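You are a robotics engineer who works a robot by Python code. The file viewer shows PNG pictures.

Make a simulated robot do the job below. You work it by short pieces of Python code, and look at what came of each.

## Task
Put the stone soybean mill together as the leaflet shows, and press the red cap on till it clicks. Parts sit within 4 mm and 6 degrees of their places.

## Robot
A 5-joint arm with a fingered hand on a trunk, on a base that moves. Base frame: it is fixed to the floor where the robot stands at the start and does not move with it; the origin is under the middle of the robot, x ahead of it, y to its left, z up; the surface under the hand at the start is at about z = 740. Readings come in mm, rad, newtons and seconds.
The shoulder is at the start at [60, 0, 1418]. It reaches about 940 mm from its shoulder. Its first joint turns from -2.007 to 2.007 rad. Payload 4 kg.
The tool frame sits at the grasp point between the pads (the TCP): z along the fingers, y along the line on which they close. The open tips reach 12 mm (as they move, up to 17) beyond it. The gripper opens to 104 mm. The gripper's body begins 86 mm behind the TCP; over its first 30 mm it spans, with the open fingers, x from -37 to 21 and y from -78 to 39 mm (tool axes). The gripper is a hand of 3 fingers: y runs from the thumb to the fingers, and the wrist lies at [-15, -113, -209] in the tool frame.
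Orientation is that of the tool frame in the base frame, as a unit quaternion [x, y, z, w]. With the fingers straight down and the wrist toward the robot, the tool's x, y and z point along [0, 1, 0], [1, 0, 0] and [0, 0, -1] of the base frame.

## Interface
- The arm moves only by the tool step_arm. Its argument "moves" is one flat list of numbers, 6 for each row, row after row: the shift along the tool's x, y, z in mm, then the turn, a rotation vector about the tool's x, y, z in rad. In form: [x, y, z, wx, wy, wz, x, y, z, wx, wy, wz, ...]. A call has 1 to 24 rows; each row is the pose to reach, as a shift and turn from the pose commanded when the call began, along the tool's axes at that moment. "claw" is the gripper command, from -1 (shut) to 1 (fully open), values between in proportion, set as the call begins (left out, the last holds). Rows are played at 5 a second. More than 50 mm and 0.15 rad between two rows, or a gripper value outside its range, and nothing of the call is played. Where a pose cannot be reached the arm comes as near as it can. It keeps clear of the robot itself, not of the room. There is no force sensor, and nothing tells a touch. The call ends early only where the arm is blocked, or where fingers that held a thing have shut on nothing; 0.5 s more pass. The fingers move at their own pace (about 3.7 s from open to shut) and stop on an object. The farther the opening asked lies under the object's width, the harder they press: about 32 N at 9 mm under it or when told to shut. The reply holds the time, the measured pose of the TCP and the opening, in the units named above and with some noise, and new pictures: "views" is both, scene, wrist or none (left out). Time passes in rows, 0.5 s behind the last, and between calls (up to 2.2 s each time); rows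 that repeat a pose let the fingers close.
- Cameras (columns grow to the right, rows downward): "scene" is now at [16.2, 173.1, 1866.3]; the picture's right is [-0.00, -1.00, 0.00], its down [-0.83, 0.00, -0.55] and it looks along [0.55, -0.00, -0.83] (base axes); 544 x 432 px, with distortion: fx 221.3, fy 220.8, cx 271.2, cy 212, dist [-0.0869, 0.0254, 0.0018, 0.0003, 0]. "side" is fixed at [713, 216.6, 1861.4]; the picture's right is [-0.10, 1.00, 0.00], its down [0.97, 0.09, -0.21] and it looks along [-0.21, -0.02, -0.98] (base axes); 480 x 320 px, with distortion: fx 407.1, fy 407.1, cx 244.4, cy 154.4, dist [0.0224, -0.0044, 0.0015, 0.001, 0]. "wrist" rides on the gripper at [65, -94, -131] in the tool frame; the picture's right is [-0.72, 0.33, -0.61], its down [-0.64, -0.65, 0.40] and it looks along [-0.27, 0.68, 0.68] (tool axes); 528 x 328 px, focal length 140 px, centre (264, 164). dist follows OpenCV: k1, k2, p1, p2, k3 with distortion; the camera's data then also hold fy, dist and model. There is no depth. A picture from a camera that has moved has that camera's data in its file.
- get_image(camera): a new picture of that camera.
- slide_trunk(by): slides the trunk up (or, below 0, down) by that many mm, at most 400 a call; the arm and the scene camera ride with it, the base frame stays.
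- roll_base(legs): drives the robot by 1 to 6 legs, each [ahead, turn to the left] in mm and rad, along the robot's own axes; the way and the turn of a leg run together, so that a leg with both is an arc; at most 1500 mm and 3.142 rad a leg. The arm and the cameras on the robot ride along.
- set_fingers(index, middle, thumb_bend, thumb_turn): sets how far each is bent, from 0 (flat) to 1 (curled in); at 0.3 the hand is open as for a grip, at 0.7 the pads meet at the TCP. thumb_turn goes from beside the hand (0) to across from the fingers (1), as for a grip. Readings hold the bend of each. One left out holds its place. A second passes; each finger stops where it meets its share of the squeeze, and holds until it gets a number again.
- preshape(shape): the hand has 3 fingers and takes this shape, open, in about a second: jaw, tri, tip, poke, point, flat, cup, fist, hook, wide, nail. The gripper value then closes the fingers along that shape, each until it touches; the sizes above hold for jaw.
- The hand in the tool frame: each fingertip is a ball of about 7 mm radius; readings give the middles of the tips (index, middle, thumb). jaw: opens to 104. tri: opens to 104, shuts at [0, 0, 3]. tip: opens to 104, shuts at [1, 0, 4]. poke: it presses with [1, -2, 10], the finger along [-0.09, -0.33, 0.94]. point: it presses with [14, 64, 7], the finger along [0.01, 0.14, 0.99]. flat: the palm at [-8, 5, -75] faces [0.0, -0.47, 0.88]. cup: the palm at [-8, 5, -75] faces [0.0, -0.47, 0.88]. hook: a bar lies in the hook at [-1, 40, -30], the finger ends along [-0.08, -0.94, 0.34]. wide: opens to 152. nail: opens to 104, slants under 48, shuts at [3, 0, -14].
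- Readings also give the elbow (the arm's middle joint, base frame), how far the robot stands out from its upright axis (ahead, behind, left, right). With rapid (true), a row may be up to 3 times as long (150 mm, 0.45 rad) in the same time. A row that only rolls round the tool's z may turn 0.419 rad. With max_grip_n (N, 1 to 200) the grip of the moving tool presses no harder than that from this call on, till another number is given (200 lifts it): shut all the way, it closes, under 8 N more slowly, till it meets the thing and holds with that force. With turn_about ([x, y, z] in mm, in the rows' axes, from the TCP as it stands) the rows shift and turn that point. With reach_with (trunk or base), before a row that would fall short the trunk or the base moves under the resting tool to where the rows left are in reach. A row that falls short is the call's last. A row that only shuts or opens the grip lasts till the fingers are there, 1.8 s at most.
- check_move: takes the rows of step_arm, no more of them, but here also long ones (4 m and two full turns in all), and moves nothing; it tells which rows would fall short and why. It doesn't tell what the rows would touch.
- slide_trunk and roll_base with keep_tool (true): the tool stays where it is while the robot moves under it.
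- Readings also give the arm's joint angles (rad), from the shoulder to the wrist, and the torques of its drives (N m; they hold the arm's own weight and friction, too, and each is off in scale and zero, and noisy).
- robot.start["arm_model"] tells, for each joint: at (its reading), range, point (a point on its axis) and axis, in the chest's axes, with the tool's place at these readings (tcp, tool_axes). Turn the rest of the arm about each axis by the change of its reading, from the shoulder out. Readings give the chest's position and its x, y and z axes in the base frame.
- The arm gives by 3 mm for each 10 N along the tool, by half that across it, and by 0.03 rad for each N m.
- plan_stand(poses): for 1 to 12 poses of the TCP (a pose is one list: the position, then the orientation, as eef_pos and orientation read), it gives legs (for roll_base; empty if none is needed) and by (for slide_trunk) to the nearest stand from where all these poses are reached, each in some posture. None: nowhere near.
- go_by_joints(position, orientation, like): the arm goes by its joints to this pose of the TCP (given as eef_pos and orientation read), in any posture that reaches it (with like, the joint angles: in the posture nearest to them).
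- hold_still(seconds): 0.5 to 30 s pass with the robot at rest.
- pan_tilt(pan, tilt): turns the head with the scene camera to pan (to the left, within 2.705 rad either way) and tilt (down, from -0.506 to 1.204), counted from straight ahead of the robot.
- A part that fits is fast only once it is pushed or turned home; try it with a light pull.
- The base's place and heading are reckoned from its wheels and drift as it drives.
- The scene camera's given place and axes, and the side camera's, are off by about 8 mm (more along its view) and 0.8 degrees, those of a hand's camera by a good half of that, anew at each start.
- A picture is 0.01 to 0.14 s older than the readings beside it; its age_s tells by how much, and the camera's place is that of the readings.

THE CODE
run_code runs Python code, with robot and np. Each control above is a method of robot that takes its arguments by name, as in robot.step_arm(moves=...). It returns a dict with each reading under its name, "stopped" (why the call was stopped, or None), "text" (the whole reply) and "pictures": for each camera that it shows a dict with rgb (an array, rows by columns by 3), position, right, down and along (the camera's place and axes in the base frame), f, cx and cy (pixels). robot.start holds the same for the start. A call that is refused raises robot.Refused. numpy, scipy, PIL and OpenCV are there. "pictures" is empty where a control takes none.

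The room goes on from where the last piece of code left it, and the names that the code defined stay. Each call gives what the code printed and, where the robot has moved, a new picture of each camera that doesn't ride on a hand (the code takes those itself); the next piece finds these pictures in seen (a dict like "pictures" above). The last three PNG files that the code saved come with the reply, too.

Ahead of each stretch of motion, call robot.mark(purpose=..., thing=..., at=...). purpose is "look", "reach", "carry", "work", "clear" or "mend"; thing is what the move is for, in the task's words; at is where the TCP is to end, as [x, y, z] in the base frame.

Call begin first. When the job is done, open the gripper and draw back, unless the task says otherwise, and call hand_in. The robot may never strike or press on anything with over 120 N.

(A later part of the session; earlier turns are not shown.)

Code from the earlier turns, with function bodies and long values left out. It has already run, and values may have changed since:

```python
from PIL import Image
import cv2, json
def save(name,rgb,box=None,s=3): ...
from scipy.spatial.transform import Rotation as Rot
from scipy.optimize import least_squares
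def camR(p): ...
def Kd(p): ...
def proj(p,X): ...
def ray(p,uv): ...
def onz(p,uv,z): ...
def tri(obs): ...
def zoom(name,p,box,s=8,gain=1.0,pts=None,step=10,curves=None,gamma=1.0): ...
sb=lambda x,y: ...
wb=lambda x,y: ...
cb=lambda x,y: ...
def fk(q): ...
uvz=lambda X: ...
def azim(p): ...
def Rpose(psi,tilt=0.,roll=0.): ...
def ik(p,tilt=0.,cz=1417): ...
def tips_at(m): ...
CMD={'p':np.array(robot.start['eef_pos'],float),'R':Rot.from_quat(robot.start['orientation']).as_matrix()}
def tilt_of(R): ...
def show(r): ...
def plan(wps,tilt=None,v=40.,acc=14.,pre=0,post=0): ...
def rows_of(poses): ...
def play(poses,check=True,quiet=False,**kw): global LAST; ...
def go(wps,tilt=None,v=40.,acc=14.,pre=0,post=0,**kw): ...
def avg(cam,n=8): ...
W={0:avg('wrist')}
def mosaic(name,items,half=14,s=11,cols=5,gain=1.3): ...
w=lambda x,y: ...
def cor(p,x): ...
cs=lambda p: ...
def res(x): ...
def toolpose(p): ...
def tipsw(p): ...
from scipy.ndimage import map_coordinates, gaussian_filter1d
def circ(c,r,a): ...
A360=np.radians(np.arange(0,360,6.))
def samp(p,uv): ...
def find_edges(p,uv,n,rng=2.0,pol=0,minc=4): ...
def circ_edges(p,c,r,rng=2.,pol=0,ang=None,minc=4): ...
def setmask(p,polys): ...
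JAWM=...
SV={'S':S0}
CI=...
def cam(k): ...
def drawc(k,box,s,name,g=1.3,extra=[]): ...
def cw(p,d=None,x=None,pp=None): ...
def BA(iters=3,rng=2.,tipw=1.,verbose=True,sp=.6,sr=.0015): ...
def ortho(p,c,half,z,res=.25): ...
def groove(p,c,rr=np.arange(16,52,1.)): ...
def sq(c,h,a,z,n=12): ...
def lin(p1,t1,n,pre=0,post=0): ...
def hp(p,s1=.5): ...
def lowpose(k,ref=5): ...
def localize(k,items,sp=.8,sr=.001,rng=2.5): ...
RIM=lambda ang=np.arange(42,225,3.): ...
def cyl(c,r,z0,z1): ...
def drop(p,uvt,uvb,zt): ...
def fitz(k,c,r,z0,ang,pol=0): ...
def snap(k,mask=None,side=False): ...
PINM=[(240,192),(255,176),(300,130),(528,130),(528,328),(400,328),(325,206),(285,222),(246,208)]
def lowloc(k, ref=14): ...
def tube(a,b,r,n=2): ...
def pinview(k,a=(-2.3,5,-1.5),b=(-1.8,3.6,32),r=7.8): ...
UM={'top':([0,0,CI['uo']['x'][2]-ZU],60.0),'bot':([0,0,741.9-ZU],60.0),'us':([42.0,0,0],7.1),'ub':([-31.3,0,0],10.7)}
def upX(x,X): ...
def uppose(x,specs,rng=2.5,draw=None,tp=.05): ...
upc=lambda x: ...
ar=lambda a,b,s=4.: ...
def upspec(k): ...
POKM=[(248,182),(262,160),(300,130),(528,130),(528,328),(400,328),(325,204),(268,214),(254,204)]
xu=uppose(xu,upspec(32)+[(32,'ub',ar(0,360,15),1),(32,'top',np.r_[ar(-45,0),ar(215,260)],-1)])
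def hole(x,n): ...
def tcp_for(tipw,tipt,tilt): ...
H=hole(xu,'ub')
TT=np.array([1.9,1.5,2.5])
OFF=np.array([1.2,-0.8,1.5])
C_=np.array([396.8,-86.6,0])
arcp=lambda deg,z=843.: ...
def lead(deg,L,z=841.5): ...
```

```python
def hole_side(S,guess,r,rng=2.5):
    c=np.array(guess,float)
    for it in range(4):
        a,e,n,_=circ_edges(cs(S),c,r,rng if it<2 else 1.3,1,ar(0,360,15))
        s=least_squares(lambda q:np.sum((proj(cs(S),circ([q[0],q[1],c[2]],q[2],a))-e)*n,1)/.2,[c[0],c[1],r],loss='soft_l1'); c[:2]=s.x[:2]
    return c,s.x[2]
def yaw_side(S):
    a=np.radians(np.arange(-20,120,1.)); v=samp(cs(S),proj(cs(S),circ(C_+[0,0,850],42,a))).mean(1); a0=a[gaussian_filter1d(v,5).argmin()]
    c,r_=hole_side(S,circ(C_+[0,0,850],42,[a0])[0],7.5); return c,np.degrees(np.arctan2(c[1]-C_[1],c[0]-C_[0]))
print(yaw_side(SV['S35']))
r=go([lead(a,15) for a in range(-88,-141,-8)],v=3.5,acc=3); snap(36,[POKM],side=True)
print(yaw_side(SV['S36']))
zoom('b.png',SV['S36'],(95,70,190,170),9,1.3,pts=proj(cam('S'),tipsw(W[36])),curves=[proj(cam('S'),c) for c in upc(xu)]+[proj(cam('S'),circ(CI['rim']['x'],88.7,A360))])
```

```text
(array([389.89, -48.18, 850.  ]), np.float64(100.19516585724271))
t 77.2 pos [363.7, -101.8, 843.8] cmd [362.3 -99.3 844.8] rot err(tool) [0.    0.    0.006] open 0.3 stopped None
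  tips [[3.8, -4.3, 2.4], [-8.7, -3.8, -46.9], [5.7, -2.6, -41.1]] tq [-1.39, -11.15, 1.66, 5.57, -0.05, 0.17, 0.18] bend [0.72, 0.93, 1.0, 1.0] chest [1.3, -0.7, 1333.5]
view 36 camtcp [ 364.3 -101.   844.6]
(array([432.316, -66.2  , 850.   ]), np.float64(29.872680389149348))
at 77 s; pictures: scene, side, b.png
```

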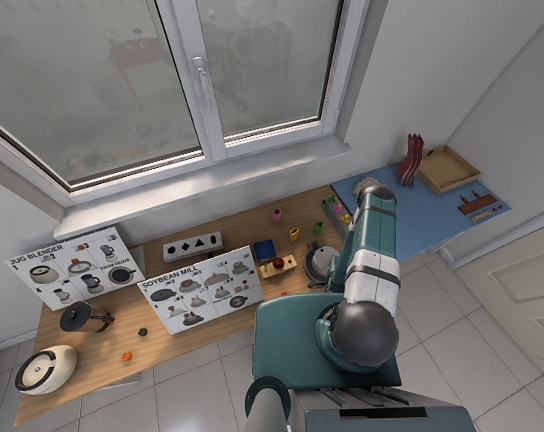

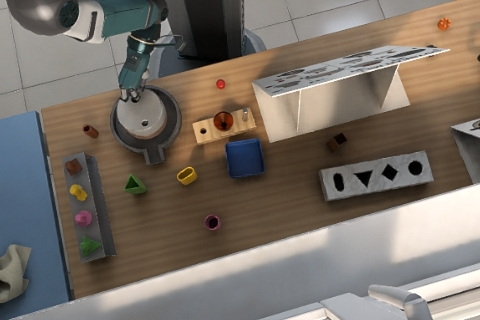

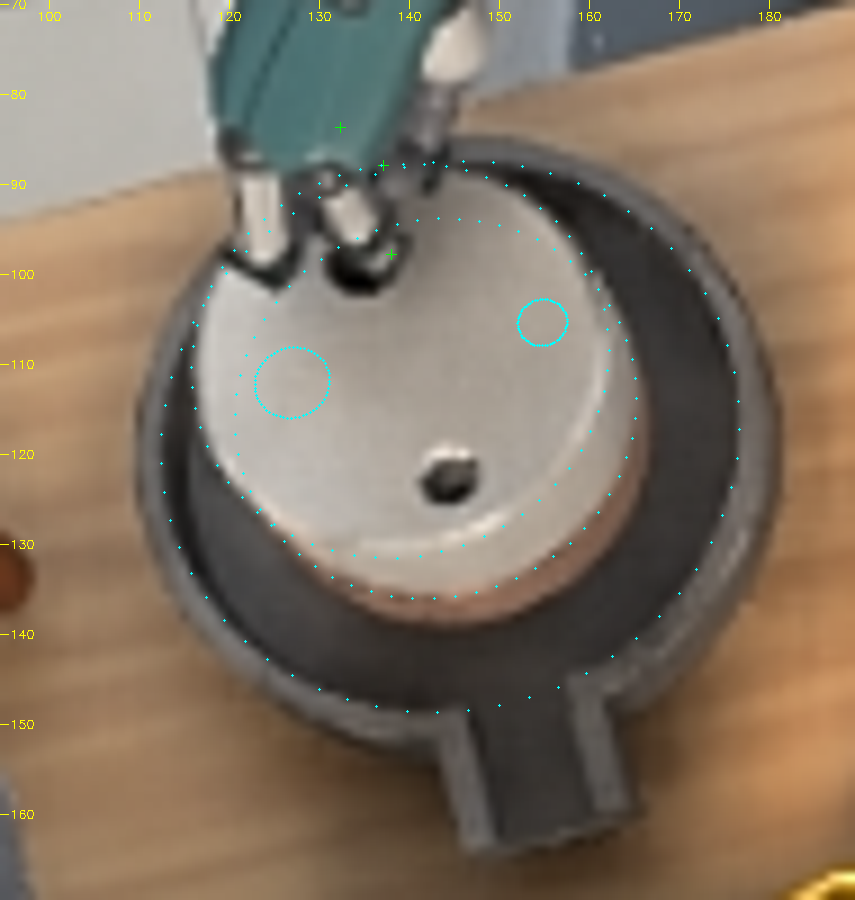

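```python
r=go([CMD['p']+[-0.3,4.9,0]],v=2,acc=2); snap(37,[POKM],side=True)
print(yaw_side(SV['S37']))
```

```text
t 78.3 pos [362.7, -97.6, 843.6] cmd [362.  -94.4 844.8] rot err(tool) [0.004 0.002 0.008] open 0.3 stopped None
  tips [[1.5, -0.6, 1.4], [-8.7, -3.8, -46.9], [5.7, -2.6, -41.1]] tq [-2.42, -11.01, 1.58, 5.32, -0.08, 0.21, 0.37] bend [0.71, 0.93, 1.0, 1.0] chest [0.5, -1.0, 1332.4]
view 37 camtcp [361.5 -96.4 845. ]
(array([433.659, -69.54 , 850.   ]), np.float64(24.836031746662023))
at 78 s; pictures: scene, side
```

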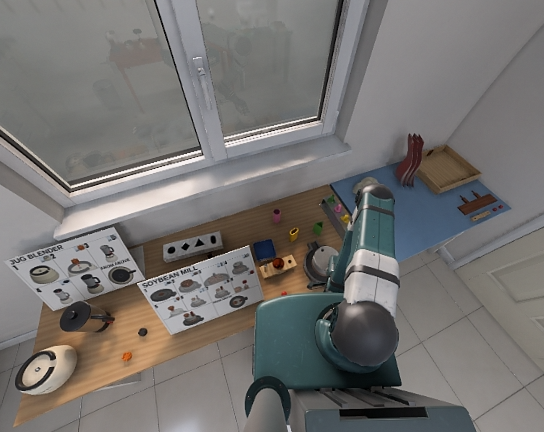

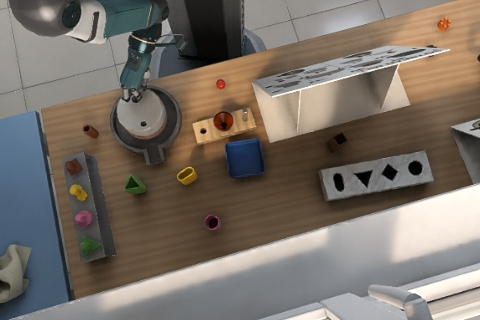

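```python
r=go([CMD['p']+[0.8,3.0,0]],v=2,acc=2); snap(38,[POKM],side=True)
c,yw=yaw_side(SV['S38']); print(c,yw)
if abs(yw-21)<2.5:
    robot.mark(purpose='clear',thing='upper stone',at=[368,-99,885])
    p=arcp(-159,843)
    r=go([p,p+[0,0,14],p+[0,6,38]],v=12,acc=4); snap(39,[POKM],side=True)
    zoom('b.png',SV['S39'],(95,70,190,170),9,1.3,curves=[proj(cam('S'),circ(CI['rim']['x'],88.7,A360))])
    zoom('a.png',W[39],(0,0,528,328),2.8,1.2,step=20)
```

```text
t 79.4 pos [361.9, -91.2, 844.8] cmd [362.8 -91.4 844.8] rot err(tool) [-0.     0.001  0.001] open 0.3 stopped None
  tips [[1.9, -0.4, 3.7], [-8.7, -3.8, -46.9], [5.7, -2.6, -41.1]] tq [-1.74, -13.32, 1.29, 3.16, -0.11, -0.73, 0.28] bend [0.71, 0.93, 1.0, 1.0] chest [0.2, -0.7, 1332.3]
view 38 camtcp [361.7 -92.3 844.4]
[436.583 -74.682 850.   ] 16.676999665436245
at 79 s; pictures: scene, side
```

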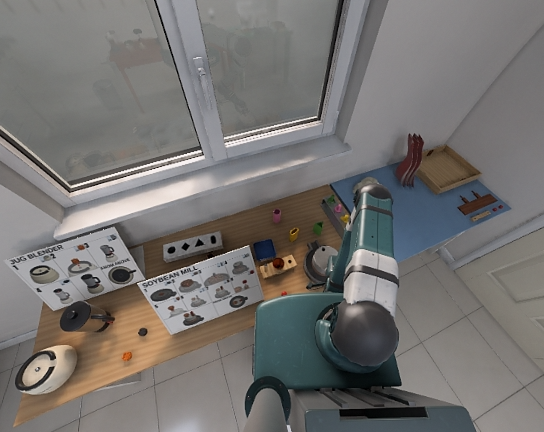

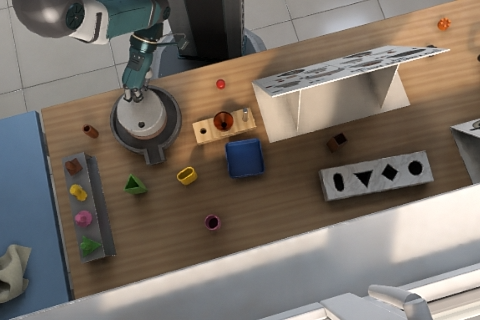

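```python
def upside(k,x,ub=False):
    sp=[('S%d'%k,'bot',ar(-30,100),(1,0,-1.5)),('S%d'%k,'top',np.r_[ar(122,150),ar(255,300)],-1),('S%d'%k,'us',ar(0,360,20),1)]
    if ub: sp.append(('S%d'%k,'ub',ar(0,360,20),1))
    return sp
x0=np.r_[396.5,-86,850,0,0,np.radians(17)]
setmask(W[38],[[(250,190),(262,172),(300,130),(528,130),(528,328),(400,328),(325,204),(285,235),(265,230),(254,204)]])
localize(38,[RIM(np.arange(60,200,3.))],sp=1.5)
x38=uppose(x0,upside(38,x0)+[(38,'top',ar(-20,60),-1),(38,'bot',ar(90,200),(1,0,-1)),(38,'us',ar(0,360,15),1)],tp=.005)
zoom('b.png',SV['S38'],(95,70,190,170),9,1.3,curves=[proj(cam('S'),c) for c in upc(x38)]+[proj(cam('S'),circ(CI['rim']['x'],88.7,A360))])
zoom('a.png',W[38],(130,100,330,300),5,1.3,curves=[proj(cam(38),c) for c in upc(x38)]+[proj(cam(38),circ(CI['rim']['x'],88.7,A360))])
B=CI['rim']['x']
for k in ['S','S38',3,14,11]:
    a=np.radians(np.arange(0,42,.1)); v=np.mean([samp(cam(k),proj(cam(k),circ(B,r_,a))).mean(1) for r_ in (110,114,118)],0); g=gaussian_filter1d(v,4,order=1)
    d=np.degrees(a); i1=np.argmin(np.where((d>10)&(d<17),g,0)); i2=np.argmax(np.where((d>25)&(d<32),g,0)); print(k,d[i1].round(1),d[i2].round(1),((d[i1]+d[i2])/2).round(1))
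```

```text
loc 38 [ 0.52  0.85 -0.21] [47] rms 0.13
upper top [395.3 -86.4 849.6] tilt [-0.1 -0.9] yaw 16.8 bottom [396.1 -86.5 803.1] [('S38', 'bot', 33, 0.04), ('S38', 'top', 19, 0.38), ('S38', 'us', 18, -0.39), (38, 'top', 20, -0.18), (38, 'bot', 28, -0.01), (38, 'us', 24, 0.18)] rms 0.37
S 13.5 29.1 21.3
S38 13.6 29.1 21.4
3 14.0 29.2 21.6
14 13.8 29.5 21.7
11 13.6 29.1 21.4
at 79 s; pictures: b.png, a.png
```

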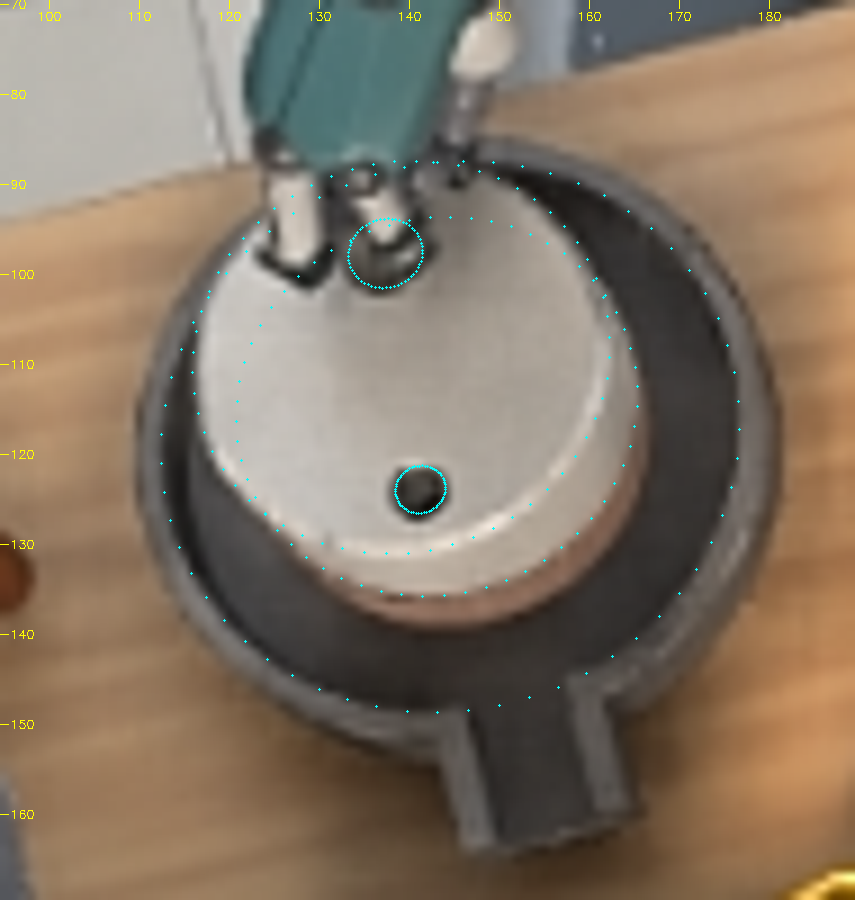

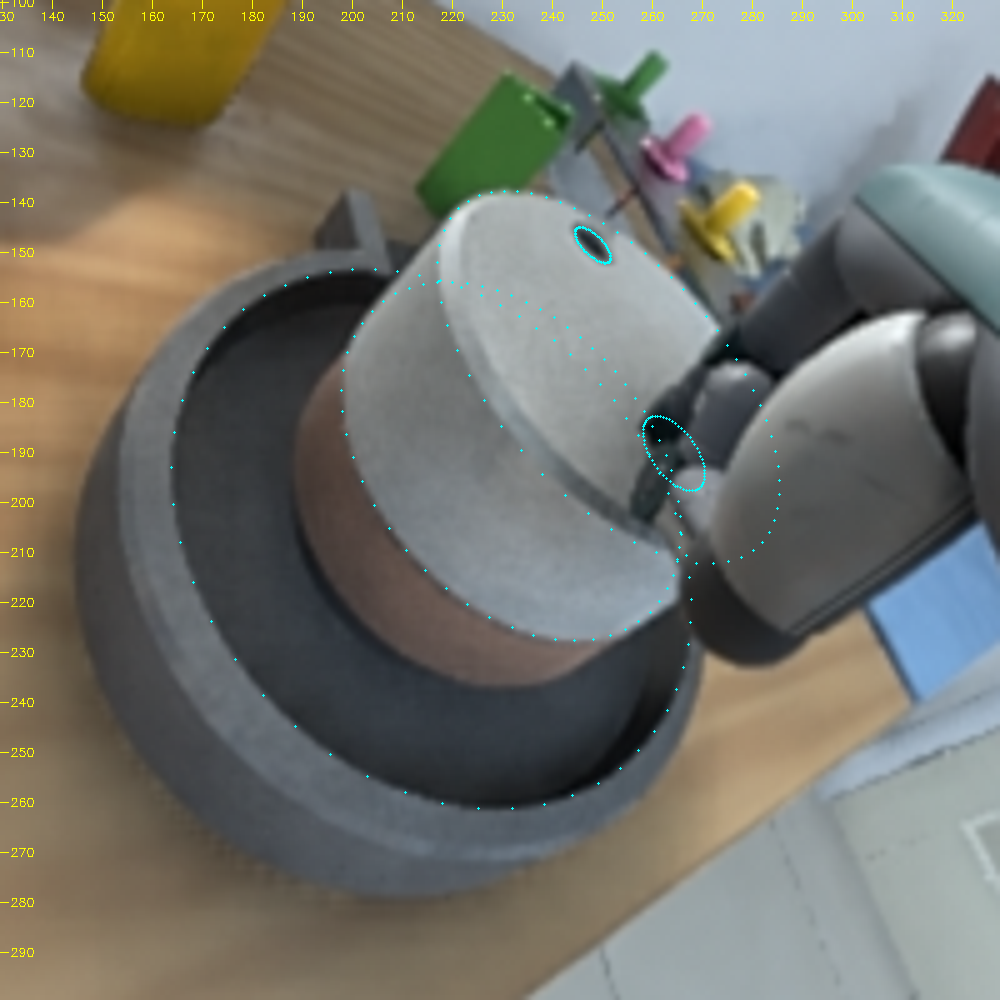

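```python
M38=[[(250,190),(262,172),(300,130),(528,130),(528,328),(400,328),(325,204),(285,235),(265,230),(254,204)]]
def meas(k,x0):
    snap(k,M38,side=True); localize(k,[RIM(np.arange(60,200,3.))],sp=1.5)
    return uppose(x0,upside(k,x0)+[(k,'top',ar(-20,60),-1),(k,'bot',ar(90,200),(1,0,-1)),(k,'us',ar(0,360,15),1)],tp=.005)
robot.mark(purpose='mend',thing='upper stone',at=[364,-110,845])
r=go([CMD['p']+[1,-16,0]],v=4,acc=2); x=x38.copy(); x[3:5]=0; x=meas(39,x)
```

```text
t 81.1 pos [363.1, -106.8, 843.9] cmd [ 363.8 -107.4  844.8] rot err(tool) [ 0.002 -0.001 -0.002] open 0.3 stopped None
  tips [[1.9, -0.4, 3.7], [-8.7, -3.8, -46.9], [5.7, -2.6, -41.1]] tq [2.38, -16.07, 0.98, 2.12, -0.05, -1.01, -0.04] bend [0.71, 0.93, 1.0, 1.0] chest [0.2, 0.7, 1333.0]
view 39 camtcp [ 362.6 -106.4  843.5]
loc 39 [-0.58  1.06 -0.48] [47] rms 0.11
upper top [395.  -89.2 849.5] tilt [-0.3 -1.1] yaw 18.1 bottom [395.9 -89.4 803.1] [('S39', 'bot', 33, -0.07), ('S39', 'top', 19, 0.25), ('S39', 'us', 18, -0.13), (39, 'top', 20, 0.06), (39, 'bot', 28, -0.07), (39, 'us', 24, -0.15)] rms 0.34
at 81 s; pictures: scene, side
```

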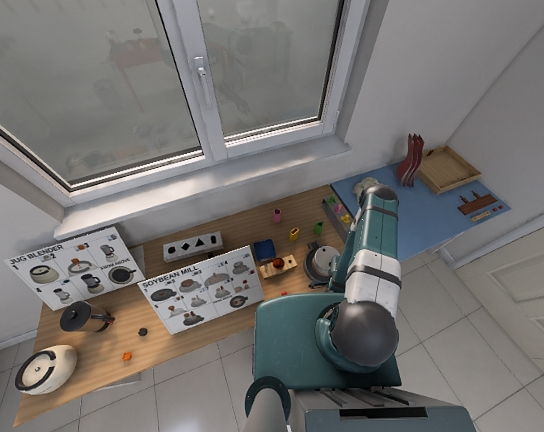

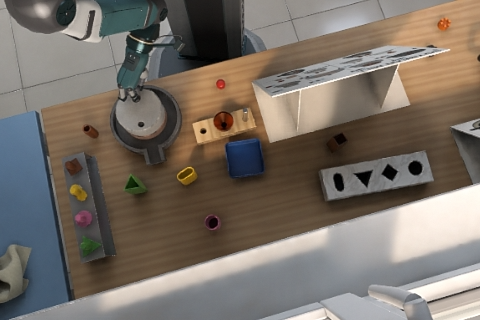

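```python
r=go([CMD['p']+[1.2,-2.3,0]],v=1.3,acc=2); x[3:5]=0; x=meas(40,x)
```

```text
t 81.9 pos [363.1, -108.1, 845.3] cmd [ 365.  -109.7  844.8] rot err(tool) [ 0.005 -0.001 -0.001] open 0.3 stopped None
  tips [[1.9, -0.4, 3.7], [-8.7, -3.8, -46.9], [5.7, -2.6, -41.1]] tq [2.55, -16.2, 1.42, 1.49, -0.04, -1.33, -0.19] bend [0.71, 0.93, 1.0, 1.0] chest [0.2, 1.0, 1333.0]
view 40 camtcp [ 364.7 -107.9  844.4]
loc 40 [-1.51  0.92 -0.68] [47] rms 0.13
upper top [395.6 -90.1 849.5] tilt [-0.1 -0.9] yaw 19.6 bottom [396.3 -90.2 803. ] [('S40', 'bot', 33, -0.1), ('S40', 'top', 19, 0.27), ('S40', 'us', 18, -0.17), (40, 'top', 20, 0.04), (40, 'bot', 28, -0.05), (40, 'us', 24, -0.14)] rms 0.33
at 82 s; pictures: scene, side
```

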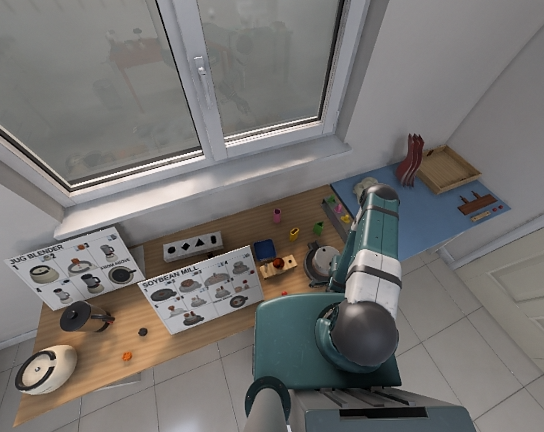

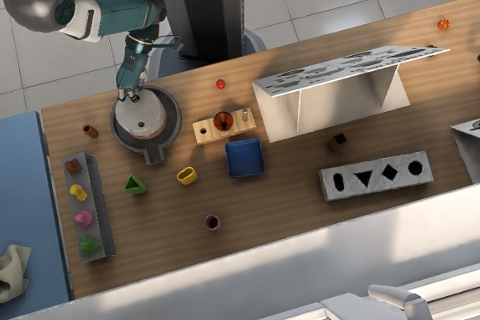

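```python
robot.mark(purpose='clear',thing='upper stone',at=[363,-100,885])
p0=CMD['p'].copy(); pm=np.array([362.8,-101.5,845.5])
r=go([pm,pm+[0,0,14],pm+[1,3,38]],v=14,acc=4); snap(41,M38)
robot.mark(purpose='reach',thing='funnel',at=[389,133,802])
r=go([(372,-20,900),(386,100,880),(389,132,850)],tilt=0,v=32,acc=10)
LAST=r=robot.preshape(shape='jaw'); show(r); snap(42,[JAWM],side=True)
zoom('a.png',W[42],(0,0,528,328),2.8,1.2,step=20)
zoom('b.png',SV['S42'],(100,60,270,175),7,1.3)
zoom('c.png',W[16],(160,110,270,220),8,1.5)
```

```text
t 83.7 pos [361.8, -98.0, 882.0] cmd [363.8 -98.5 883.5] rot err(tool) [0.005 0.003 0.006] open 0.3 stopped None
  tips [[1.8, 1.3, 3.2], [-8.7, -3.8, -46.9], [5.7, -2.6, -41.1]] tq [0.54, -14.41, 1.68, 2.62, -0.04, -0.95, 0.16] bend [0.71, 0.93, 1.0, 1.0] chest [-0.3, -0.7, 1332.0]
view 41 camtcp [362.  -97.8 882.1]
t 86.4 pos [387.4, 132.4, 849.0] cmd [389. 132. 850.] rot err(tool) [ 0.003  0.    -0.   ] open 0.3 stopped None
  tips [[1.8, 1.3, 3.2], [-8.7, -3.8, -46.9], [5.7, -2.6, -41.1]] tq [-0.46, -16.68, 1.11, 0.75, -0.03, -0.65, 0.16] bend [0.71, 0.93, 1.0, 1.0] chest [-0.2, -0.5, 1332.0]
t 87.3 pos [387.3, 132.6, 849.0] cmd [389. 132. 850.] rot err(tool) [ 0.003  0.    -0.   ] open 95.1 stopped None
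  tips [[6.4, 57.7, 3.2], [-10.8, 52.1, 4.9], [0.2, -57.6, 1.5]] tq [0.14, -16.56, 1.41, 0.83, -0.1, -0.7, 0.13] bend [0.31, 0.35, 0.33, 0.99] chest [-0.2, -0.5, 1332.0]
view 42 camtcp [389.2 132.  849.9]
at 87 s; pictures: scene, side, a.png, b.png, c.png
```

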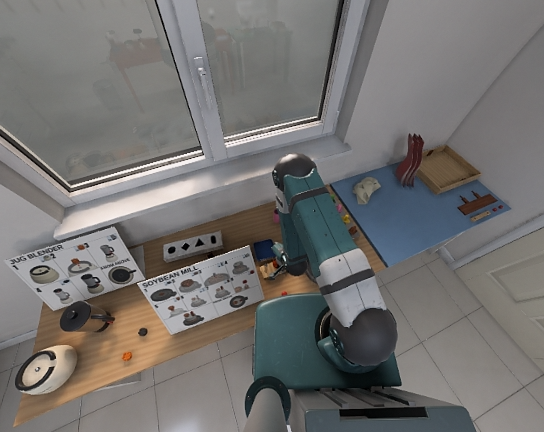

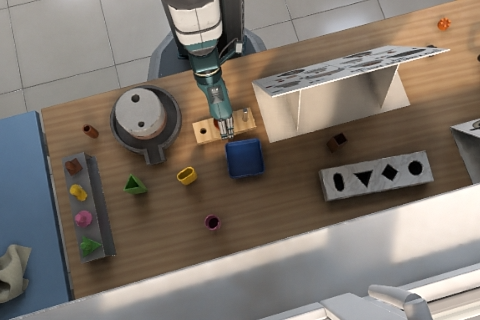

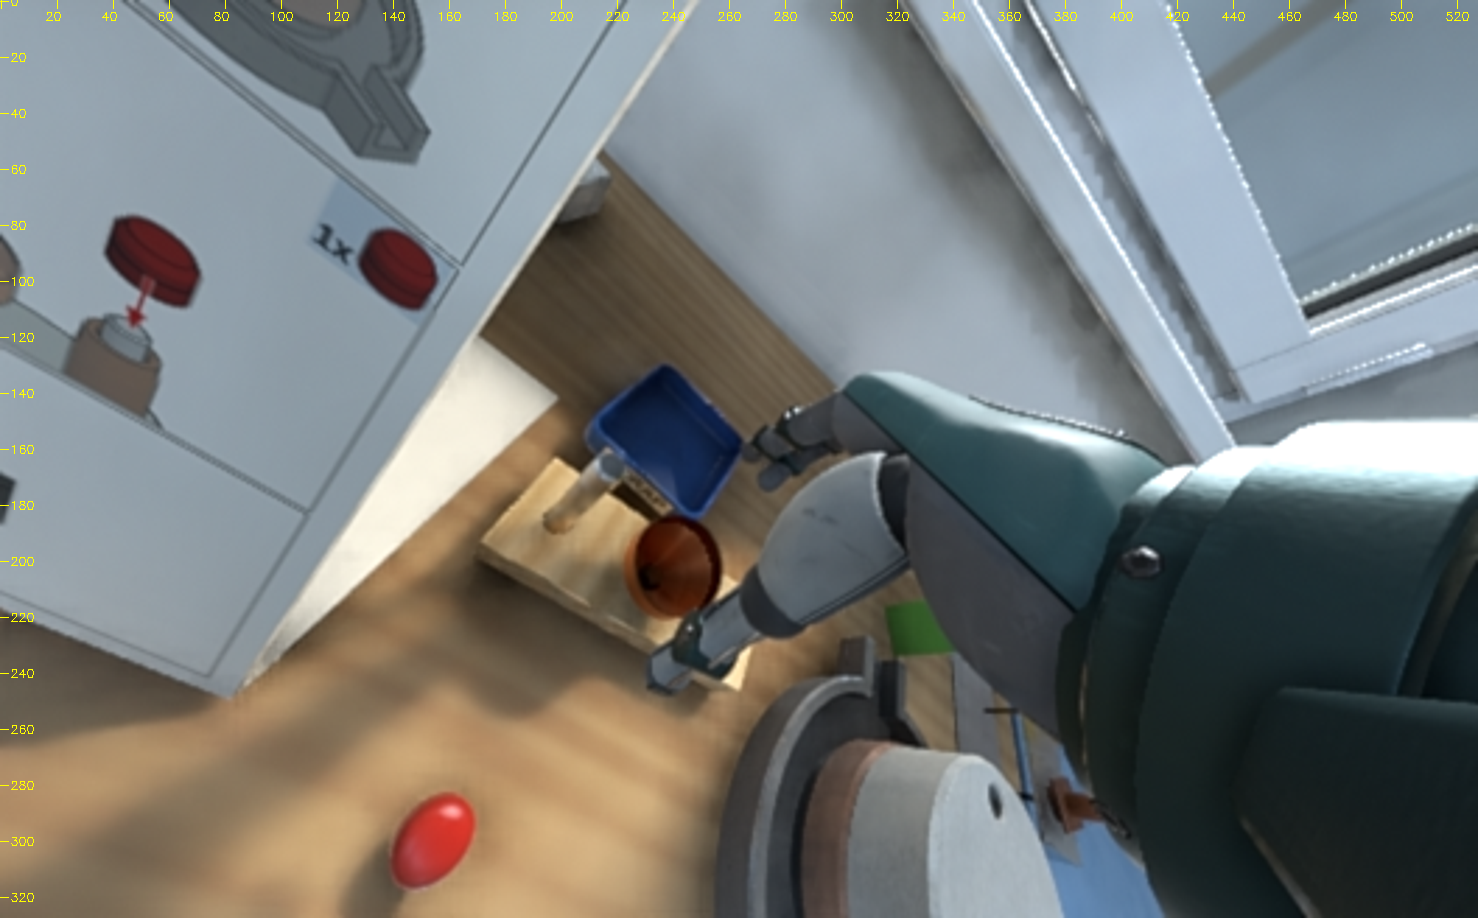

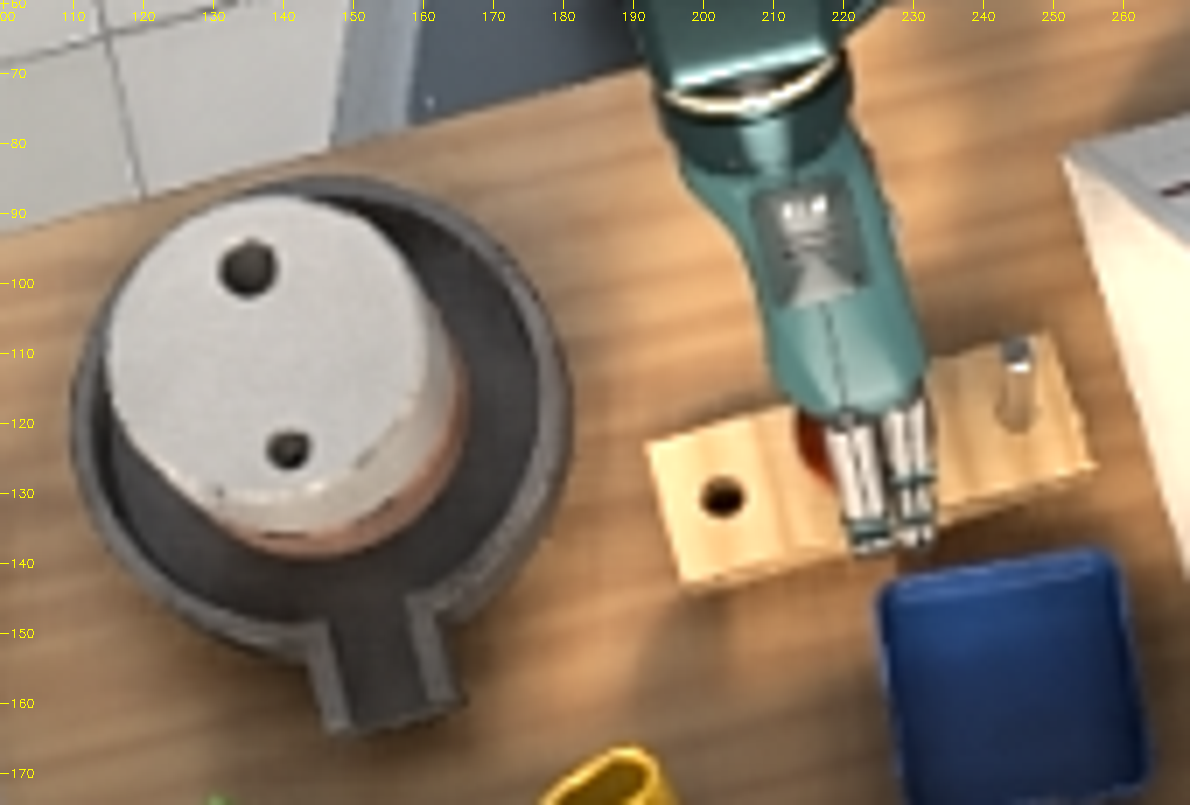

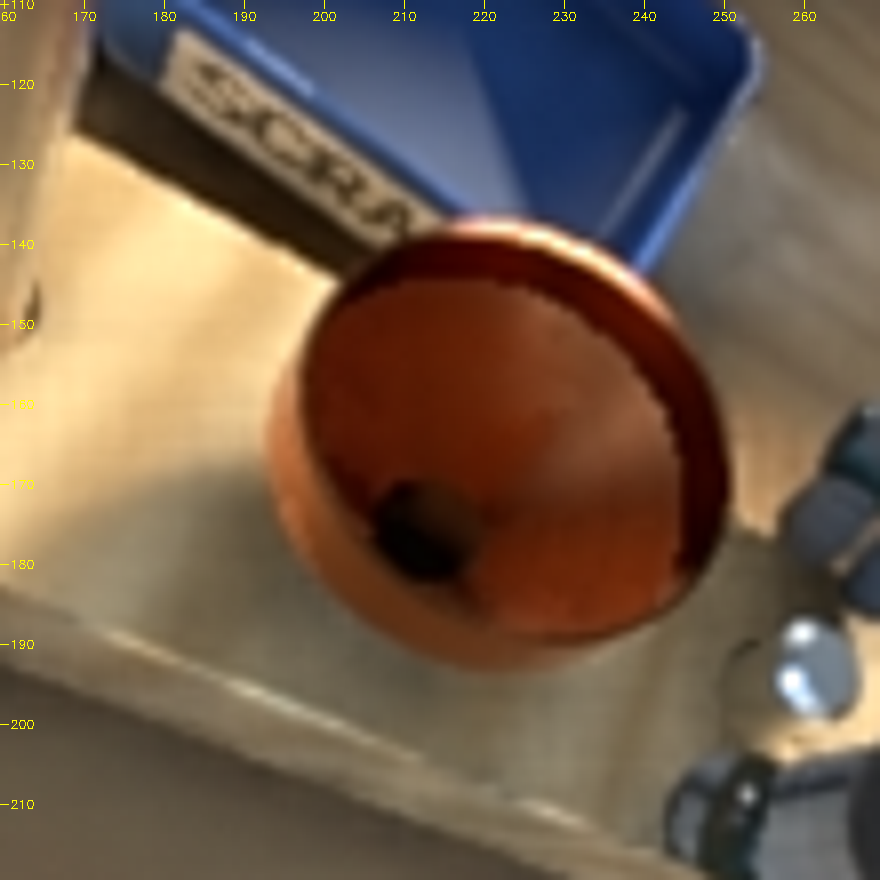

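```python
A120=np.radians(np.arange(0,360,3.))
def rev(x,prof):
    Q=Rot.from_rotvec([x[3],x[4],0]); return x[:3]+Q.apply(np.vstack([circ([0,0,h],r_,A120) for r_,h in prof]))
def hullpts(uv,step=1.5):
    h=uv[cv2.convexHull(uv.astype(np.float32),returnPoints=False)[:,0]]; h=np.vstack([h,h[:1]]); d=np.r_[0,np.cumsum(np.linalg.norm(np.diff(h,axis=0),axis=1))]
    f=lambda s:np.c_[np.interp(s%d[-1],d,h[:,0]),np.interp(s%d[-1],d,h[:,1])]
    s=np.arange(0,d[-1],step); q=f(s); t=f(s+.3)-f(s-.3); n=np.c_[t[:,1],-t[:,0]]; n/=np.linalg.norm(n,axis=1)[:,None]; n*=np.sign(np.sum(n*(q-q.mean(0)),1))[:,None]; return q,n
def fit_convex(model,x0,sig,views,rng=2.5,iters=4,minc=3):
    x=np.array(x0,float); x0=x.copy(); sig=np.array(sig,float)
    for it in range(iters):
        E=[]
        for k,pol,sel in views:
            p=cam(k); q,n=hullpts(proj(p,model(x))); e,ok=find_edges(p,q,n,rng if it<2 else 1.3,pol,minc)
            if sel is not None: ok&=sel(q,n)
            E.append((k,p,e[ok],n[ok]))
        rs=lambda x:[((proj(p,model(x))@n.T).max(0)-np.sum(e*n,1)) for k,p,e,n in E if len(e)]
        s=least_squares(lambda x:np.r_[np.concatenate(rs(x))/.4,(x-x0)/sig],x,loss='soft_l1',x_scale=sig,diff_step=None); x=s.x
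    print('fit',x.round(3),[(k,len(e)) for k,p,e,n in E],[(float(d.mean().round(2)),float(d.std().round(2))) for d in rs(x)],'sd',np.sqrt(np.diag(np.linalg.pinv(s.jac.T@s.jac))).round(2)); return x
def showfit(name,X,ks,size=420,g=1.3,pad=8,extra=None):
    tiles=[]
    for k in ks:
        p=cam(k); uv=proj(p,X); q,_=hullpts(uv,1.5); c=(uv.max(0)+uv.min(0))/2; h=int((uv.max(0)-uv.min(0)).max()/2+pad); u,v=int(c[0]),int(c[1])
        im=zoom(None,p,(u-h,v-h,u+h,v+h),size/(2*h)+1e-6,g,curves=[q]+([proj(p,extra)] if extra is not None else []),step=10); tiles.append(im[:size,:size])
    Image.fromarray(np.hstack(tiles)).save(name)
localize(42,[RIM(np.arange(42,110,3.))]); localize(41,[RIM(np.arange(60,200,3.))],sp=1.5)
x[3:5]=0; xu=uppose(x,[('S42','bot',ar(-30,100),(1,0,-1.5)),('S42','top',ar(130,310),-1),('S42','us',ar(0,360,20),1),('S42','ub',ar(0,360,15),1),(41,'top',ar(-20,60),-1),(41,'bot',ar(90,200),(1,0,-1)),(41,'us',ar(0,360,15),1),(41,'ub',ar(0,360,15),1),(42,'us',ar(0,360,15),1)],tp=.005)
print('holes',hole(xu,'ub'),hole(xu,'us'),hole_side(SV['S42'],hole(xu,'ub'),11),hole_side(SV['S42'],hole(xu,'us'),7.5))
fun=lambda x:rev(x,[(x[5],0),(x[5],-x[6])])
setmask(W[18],[PINM])
xf=fit_convex(fun,[390,131,801,0,0,26,10],[5,5,5,.03,.03,2,3],[(42,(0,.7,.7),None),(18,(0,.7,.7),None),('S19',(0,.7,.7),None)])
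showfit('a.png',fun(xf),[42,18,'S19'])
print('throat',tri([(cam(15),w(561,518)),(cam(16),(212.8,175.8)),(cam(3),w(321,467)),(cam('S'),(223.4,124.0))]))
```

```text
loc 42 [-1.71 -0.1  -0.51] [23] rms 0.12
loc 41 [ 0.11  0.04 -0.21] [47] rms 0.11
upper top [396.2 -90.2 849.5] tilt [0.4 0.1] yaw 21.1 bottom [396.1 -89.9 803. ] [('S42', 'bot', 33, -0.04), ('S42', 'top', 45, 0.22), ('S42', 'us', 18, -0.19), ('S42', 'ub', 24, -0.05), (41, 'top', 20, -0.22), (41, 'bot', 28, -0.18), (41, 'us', 24, 0.1), (41, 'ub', 24, 0.14), (42, 'us', 24, 0.21)] rms 0.33
holes [ 366.992 -101.486  849.506] [435.376 -75.094 849.547] (array([ 367.03 , -101.241,  849.506]), np.float64(10.799098724840773)) (array([435.329, -75.822, 849.547]), np.float64(7.678322904119364))
fit [390.682 130.16  802.206  -0.002  -0.034  26.76   12.265] [(42, 59), (18, 102), ('S19', 43)] [(0.1, 0.29), (-0.04, 0.31), (0.08, 0.25)] sd [0.25 0.13 0.52 0.01 0.02 0.13 0.95]
throat (array([389.795, 130.034, 765.011]), [array([ 0.5, -0.3]), array([-0.4,  0.1]), array([0.6, 0.3]), array([ 0.2, -0.1])])
at 87 s; pictures: a.png
```

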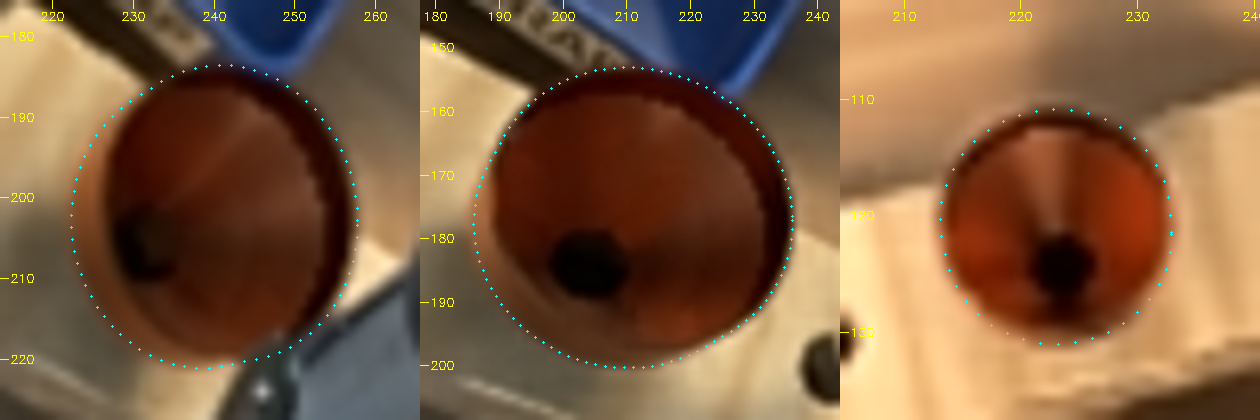

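```python
def snap(k,mask=None,side=False):
    W[k]=avg('wrist'); 
    if mask is not None: setmask(W[k],mask)
    if side: SV['S%d'%k]=avg('side')
    t=toolpose(W[k])[0]; W[k]['dp']=np.r_[0.55*(W[k]['eef']+[0.3,0.3,0.6]-t),0,0,0]
    print('view',k,'tcp',(t+W[k]['dp'][:3]).round(1))
def tool(k):
    t,R=toolpose(W[k]); return t+W[k]['dp'][:3],R
G=tcp_for(np.array([390.8,130.2,802]),np.array([-1.5,3,0.]),0)+[1.2,-0.3,0.3]; print(G)
r=go([G],v=12,acc=5,claw=0.4); snap(43,[JAWM])
t,R=tool(43); print('funnel in tool',R.T@(xf[:3]-t))
showfit('a.png',fun(xf),[43],size=700,pad=25)
```

```text
[388.673 130.327 802.3  ]
t 88.8 pos [387.8, 129.8, 800.7] cmd [388.7 130.3 802.3] rot err(tool) [ 0.002 -0.001 -0.004] open 71.0 stopped None
  tips [[6.0, 43.0, 3.7], [-10.6, 43.6, 3.2], [0.8, -44.6, 3.3]] tq [-0.18, -15.88, 1.1, 1.2, -0.03, -0.66, 0.13] bend [0.42, 0.42, 0.44, 0.99] chest [-0.2, -0.6, 1332.0]
view 43 tcp [387.4 130.7 801.5]
funnel in tool [-1.548  2.886 -0.697]
at 89 s; pictures: scene, side, a.png
```

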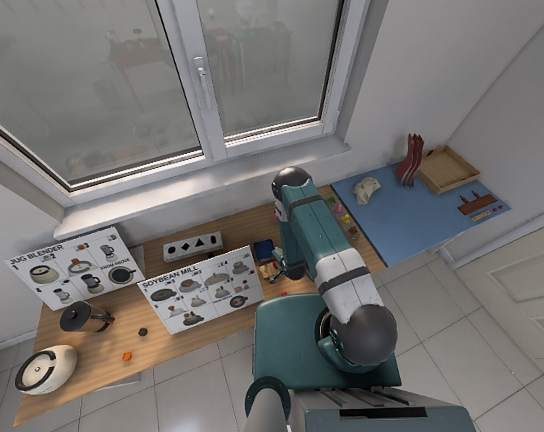

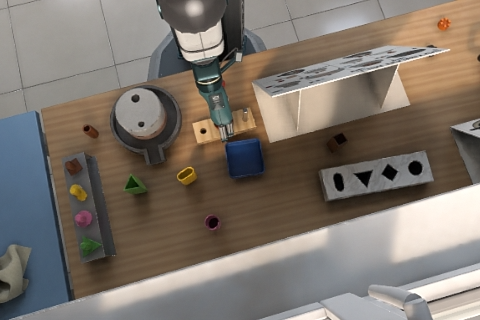

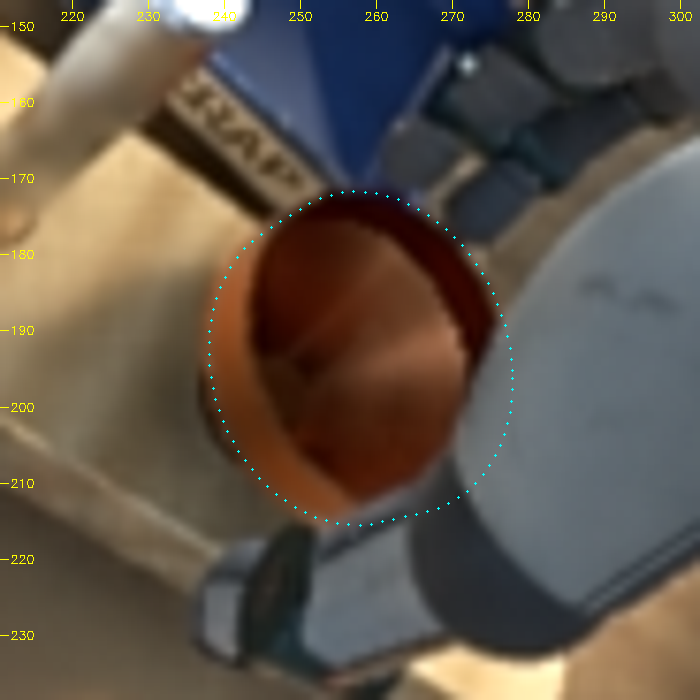

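```python
r=play(lin(CMD['p'],None,1),claw=-1,max_grip_n=10); snap(44,[JAWM])
showfit('a.png',fun(xf),[44],size=600,pad=25)
if 45<r['opening']<58:
    robot.mark(purpose='carry',thing='funnel',at=[365,-99,888])
    r=go([CMD['p']+[0,0,32]],v=10,acc=4); snap(45,[JAWM],side=True)
    showfit('b.png',fun(xf+[0,0,32,0,0,0,0]),[45,'S45'],size=600,pad=25)
```

```text
t 90.7 pos [387.5, 130.1, 800.3] cmd [388.7 130.3 802.3] rot err(tool) [ 0.003  0.    -0.004] open 47.2 stopped None
  tips [[6.4, 30.9, 4.1], [-10.6, 31.6, 4.3], [0.3, -31.7, 3.0]] tq [0.05, -16.52, 1.43, 1.06, 0.01, -0.63, 0.12] bend [0.52, 0.52, 0.51, 1.0] chest [-0.3, -0.5, 1332.0]
view 44 tcp [387.2 131.  801.1]
t 92.3 pos [387.7, 129.8, 833.6] cmd [388.7 130.3 834.3] rot err(tool) [ 0.002 -0.001 -0.004] open 47.3 stopped None
  tips [[6.4, 30.9, 4.1], [-10.6, 31.6, 4.3], [0.3, -31.7, 3.0]] tq [0.09, -16.34, 1.11, 0.61, -0.01, -0.65, 0.05] bend [0.52, 0.52, 0.51, 1.0] chest [-0.2, -0.4, 1332.0]
view 45 tcp [388.1 130.2 833.9]
at 92 s; pictures: scene, side, a.png, b.png
```

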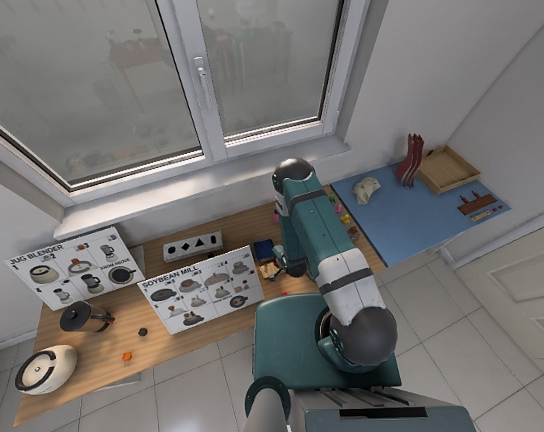

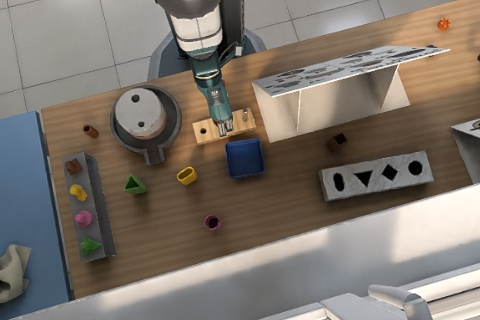

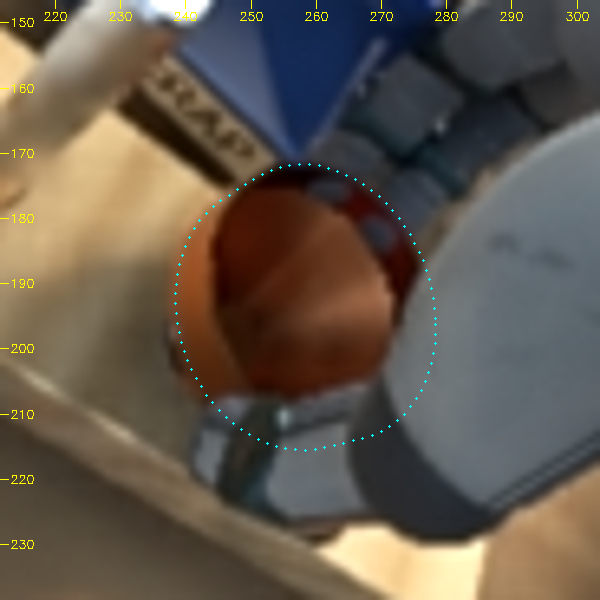

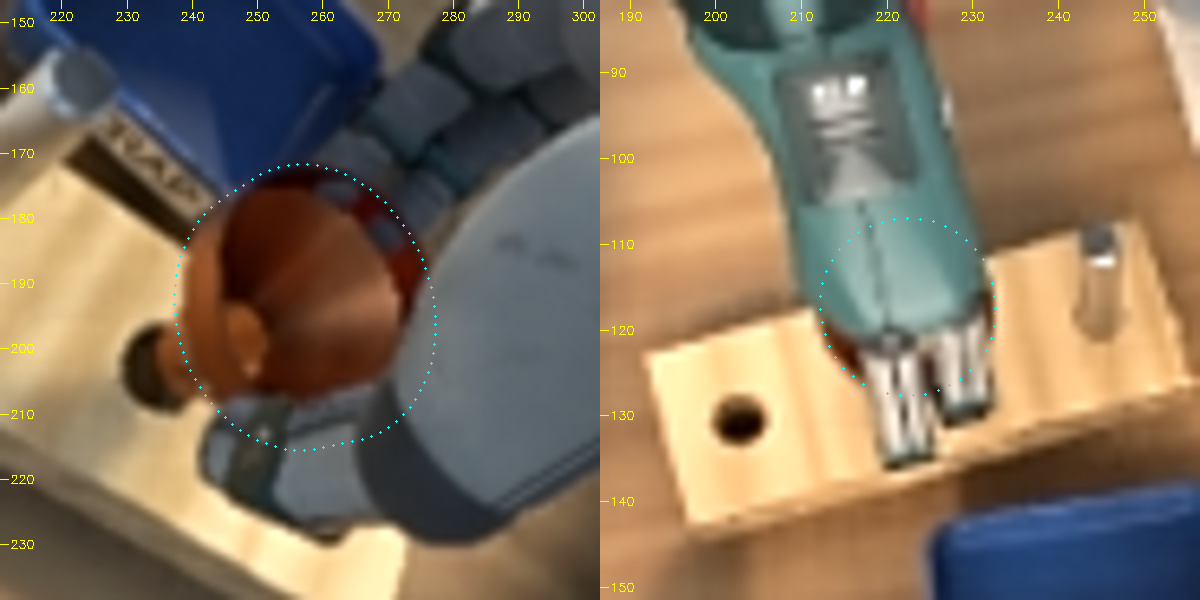

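```python
HB=np.array([367.0,-101.4,849.5]); HS=np.array([435.35,-75.4,849.5])
G=tcp_for(HB+[0,0,62],np.array([-1.8,3.2,0.]),0)+[1.0,-0.5,1.0]
r=go([(388,122,885),(384,30,928),(372,-75,930),G],v=30,acc=9); 
FM=[[(240,210),(262,204),(272,190),(280,178),(258,168),(300,130),(528,130),(528,328),(400,328),(325,206),(285,234),(246,230)]]
snap(46,FM,side=True)
def uploc(k,extra=True):
    it=[RIM(np.arange(60,200,3.)),(np.r_[xu[:2],xu[2]+UM['bot'][0][2],60],(1,0,-1),ar(100,170))]
    if extra: it+=[(np.r_[HS,7.3],1,ar(0,360,15)),(np.r_[xu[:2],xu[2]+UM['top'][0][2],60],-1,ar(-10,50))]
    localize(k,it,sp=1.2)
uploc(46)
fun2=lambda x:rev(x,[(26.6,0),(26.6,-11.5),(x[5],-x[6])])
t,R=tool(46); x0=np.r_[t+R@[-1.8,3.2,-0.7],0,0,9.5,54]
showfit('a.png',fun2(x0),[46,'S46'],size=700,pad=14,extra=circ(HB,10.7,A360))
```

```text
t 95.4 pos [366.7, -98.5, 912.4] cmd [365.6 -99.1 912.5] rot err(tool) [ 0.002  0.001 -0.   ] open 47.3 stopped None
  tips [[6.4, 30.9, 4.1], [-10.6, 31.6, 4.3], [0.3, -31.7, 3.0]] tq [0.58, -14.94, 1.06, 0.52, -0.07, -0.66, 0.05] bend [0.52, 0.52, 0.51, 1.0] chest [-0.2, -0.6, 1332.0]
view 46 tcp [366.5 -98.2 912.3]
loc 46 [0.61 1.02 0.9 ] [47, 18, 24, 15] rms 0.28
at 95 s; pictures: scene, side, a.png
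```

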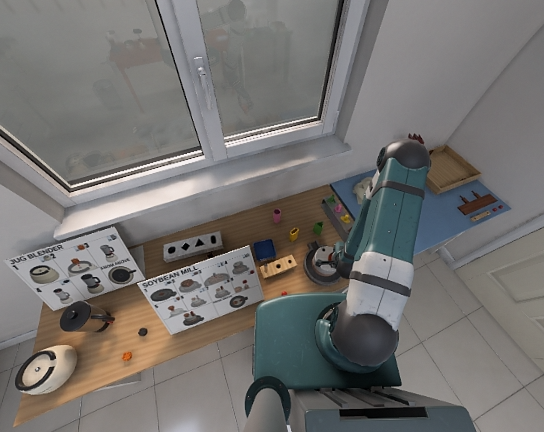

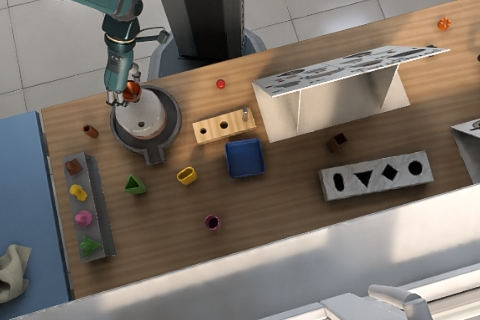

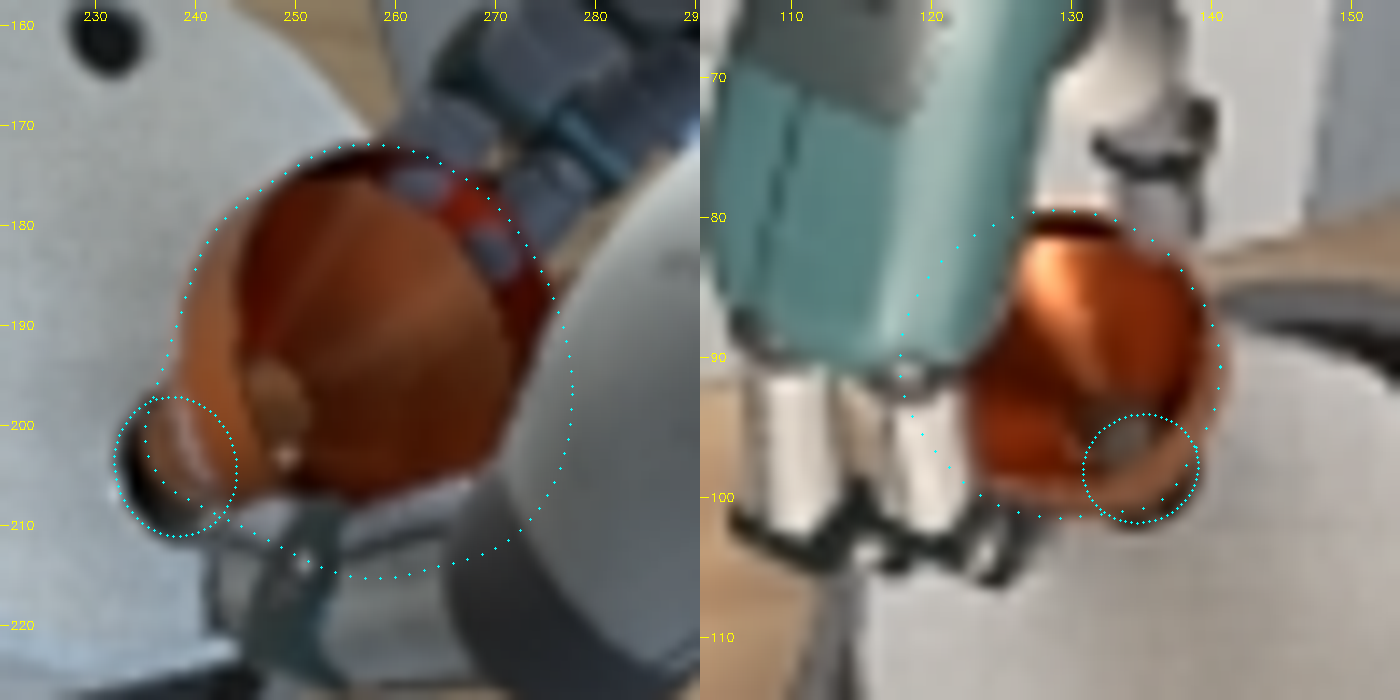

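```python
selW=lambda q,n:((q[:,1]<191)&(q[:,0]<256))|((q[:,1]>198)&(q[:,0]<240))
selS=lambda q,n:((q[:,1]<81)&(q[:,0]>127.5)&(q[:,0]<133))|((q[:,1]>84)&(q[:,0]>127))
xg=fit_convex(fun2,x0,[2,2,1.5,.03,.03,.7,3],[(46,(-1,0,1),selW),('S46',(-1,0,1),selS)],rng=1.8)
axisp=lambda x,h:x[:3]+Rot.from_rotvec([x[3],x[4],0]).apply([0,0,h])
print('stem end',axisp(xg,-xg[6]),'prior',axisp(x0,-54),'hole',HB)
showfit('a.png',fun2(xg),[46,'S46'],size=700,pad=8,extra=circ(HB,10.7,A360))
```

```text
fit [ 367.87  -100.674  910.591    0.009   -0.014    9.332   53.467] [(46, 27), ('S46', 18)] [(0.16, 0.44), (0.0, 0.39)] sd [0.41 0.41 1.12 0.01 0.01 0.63 1.77]
stem end [ 368.592 -100.219  857.131] prior [368.948 -99.985 859.123] hole [ 367.  -101.4  849.5]
at 95 s; pictures: a.png
```

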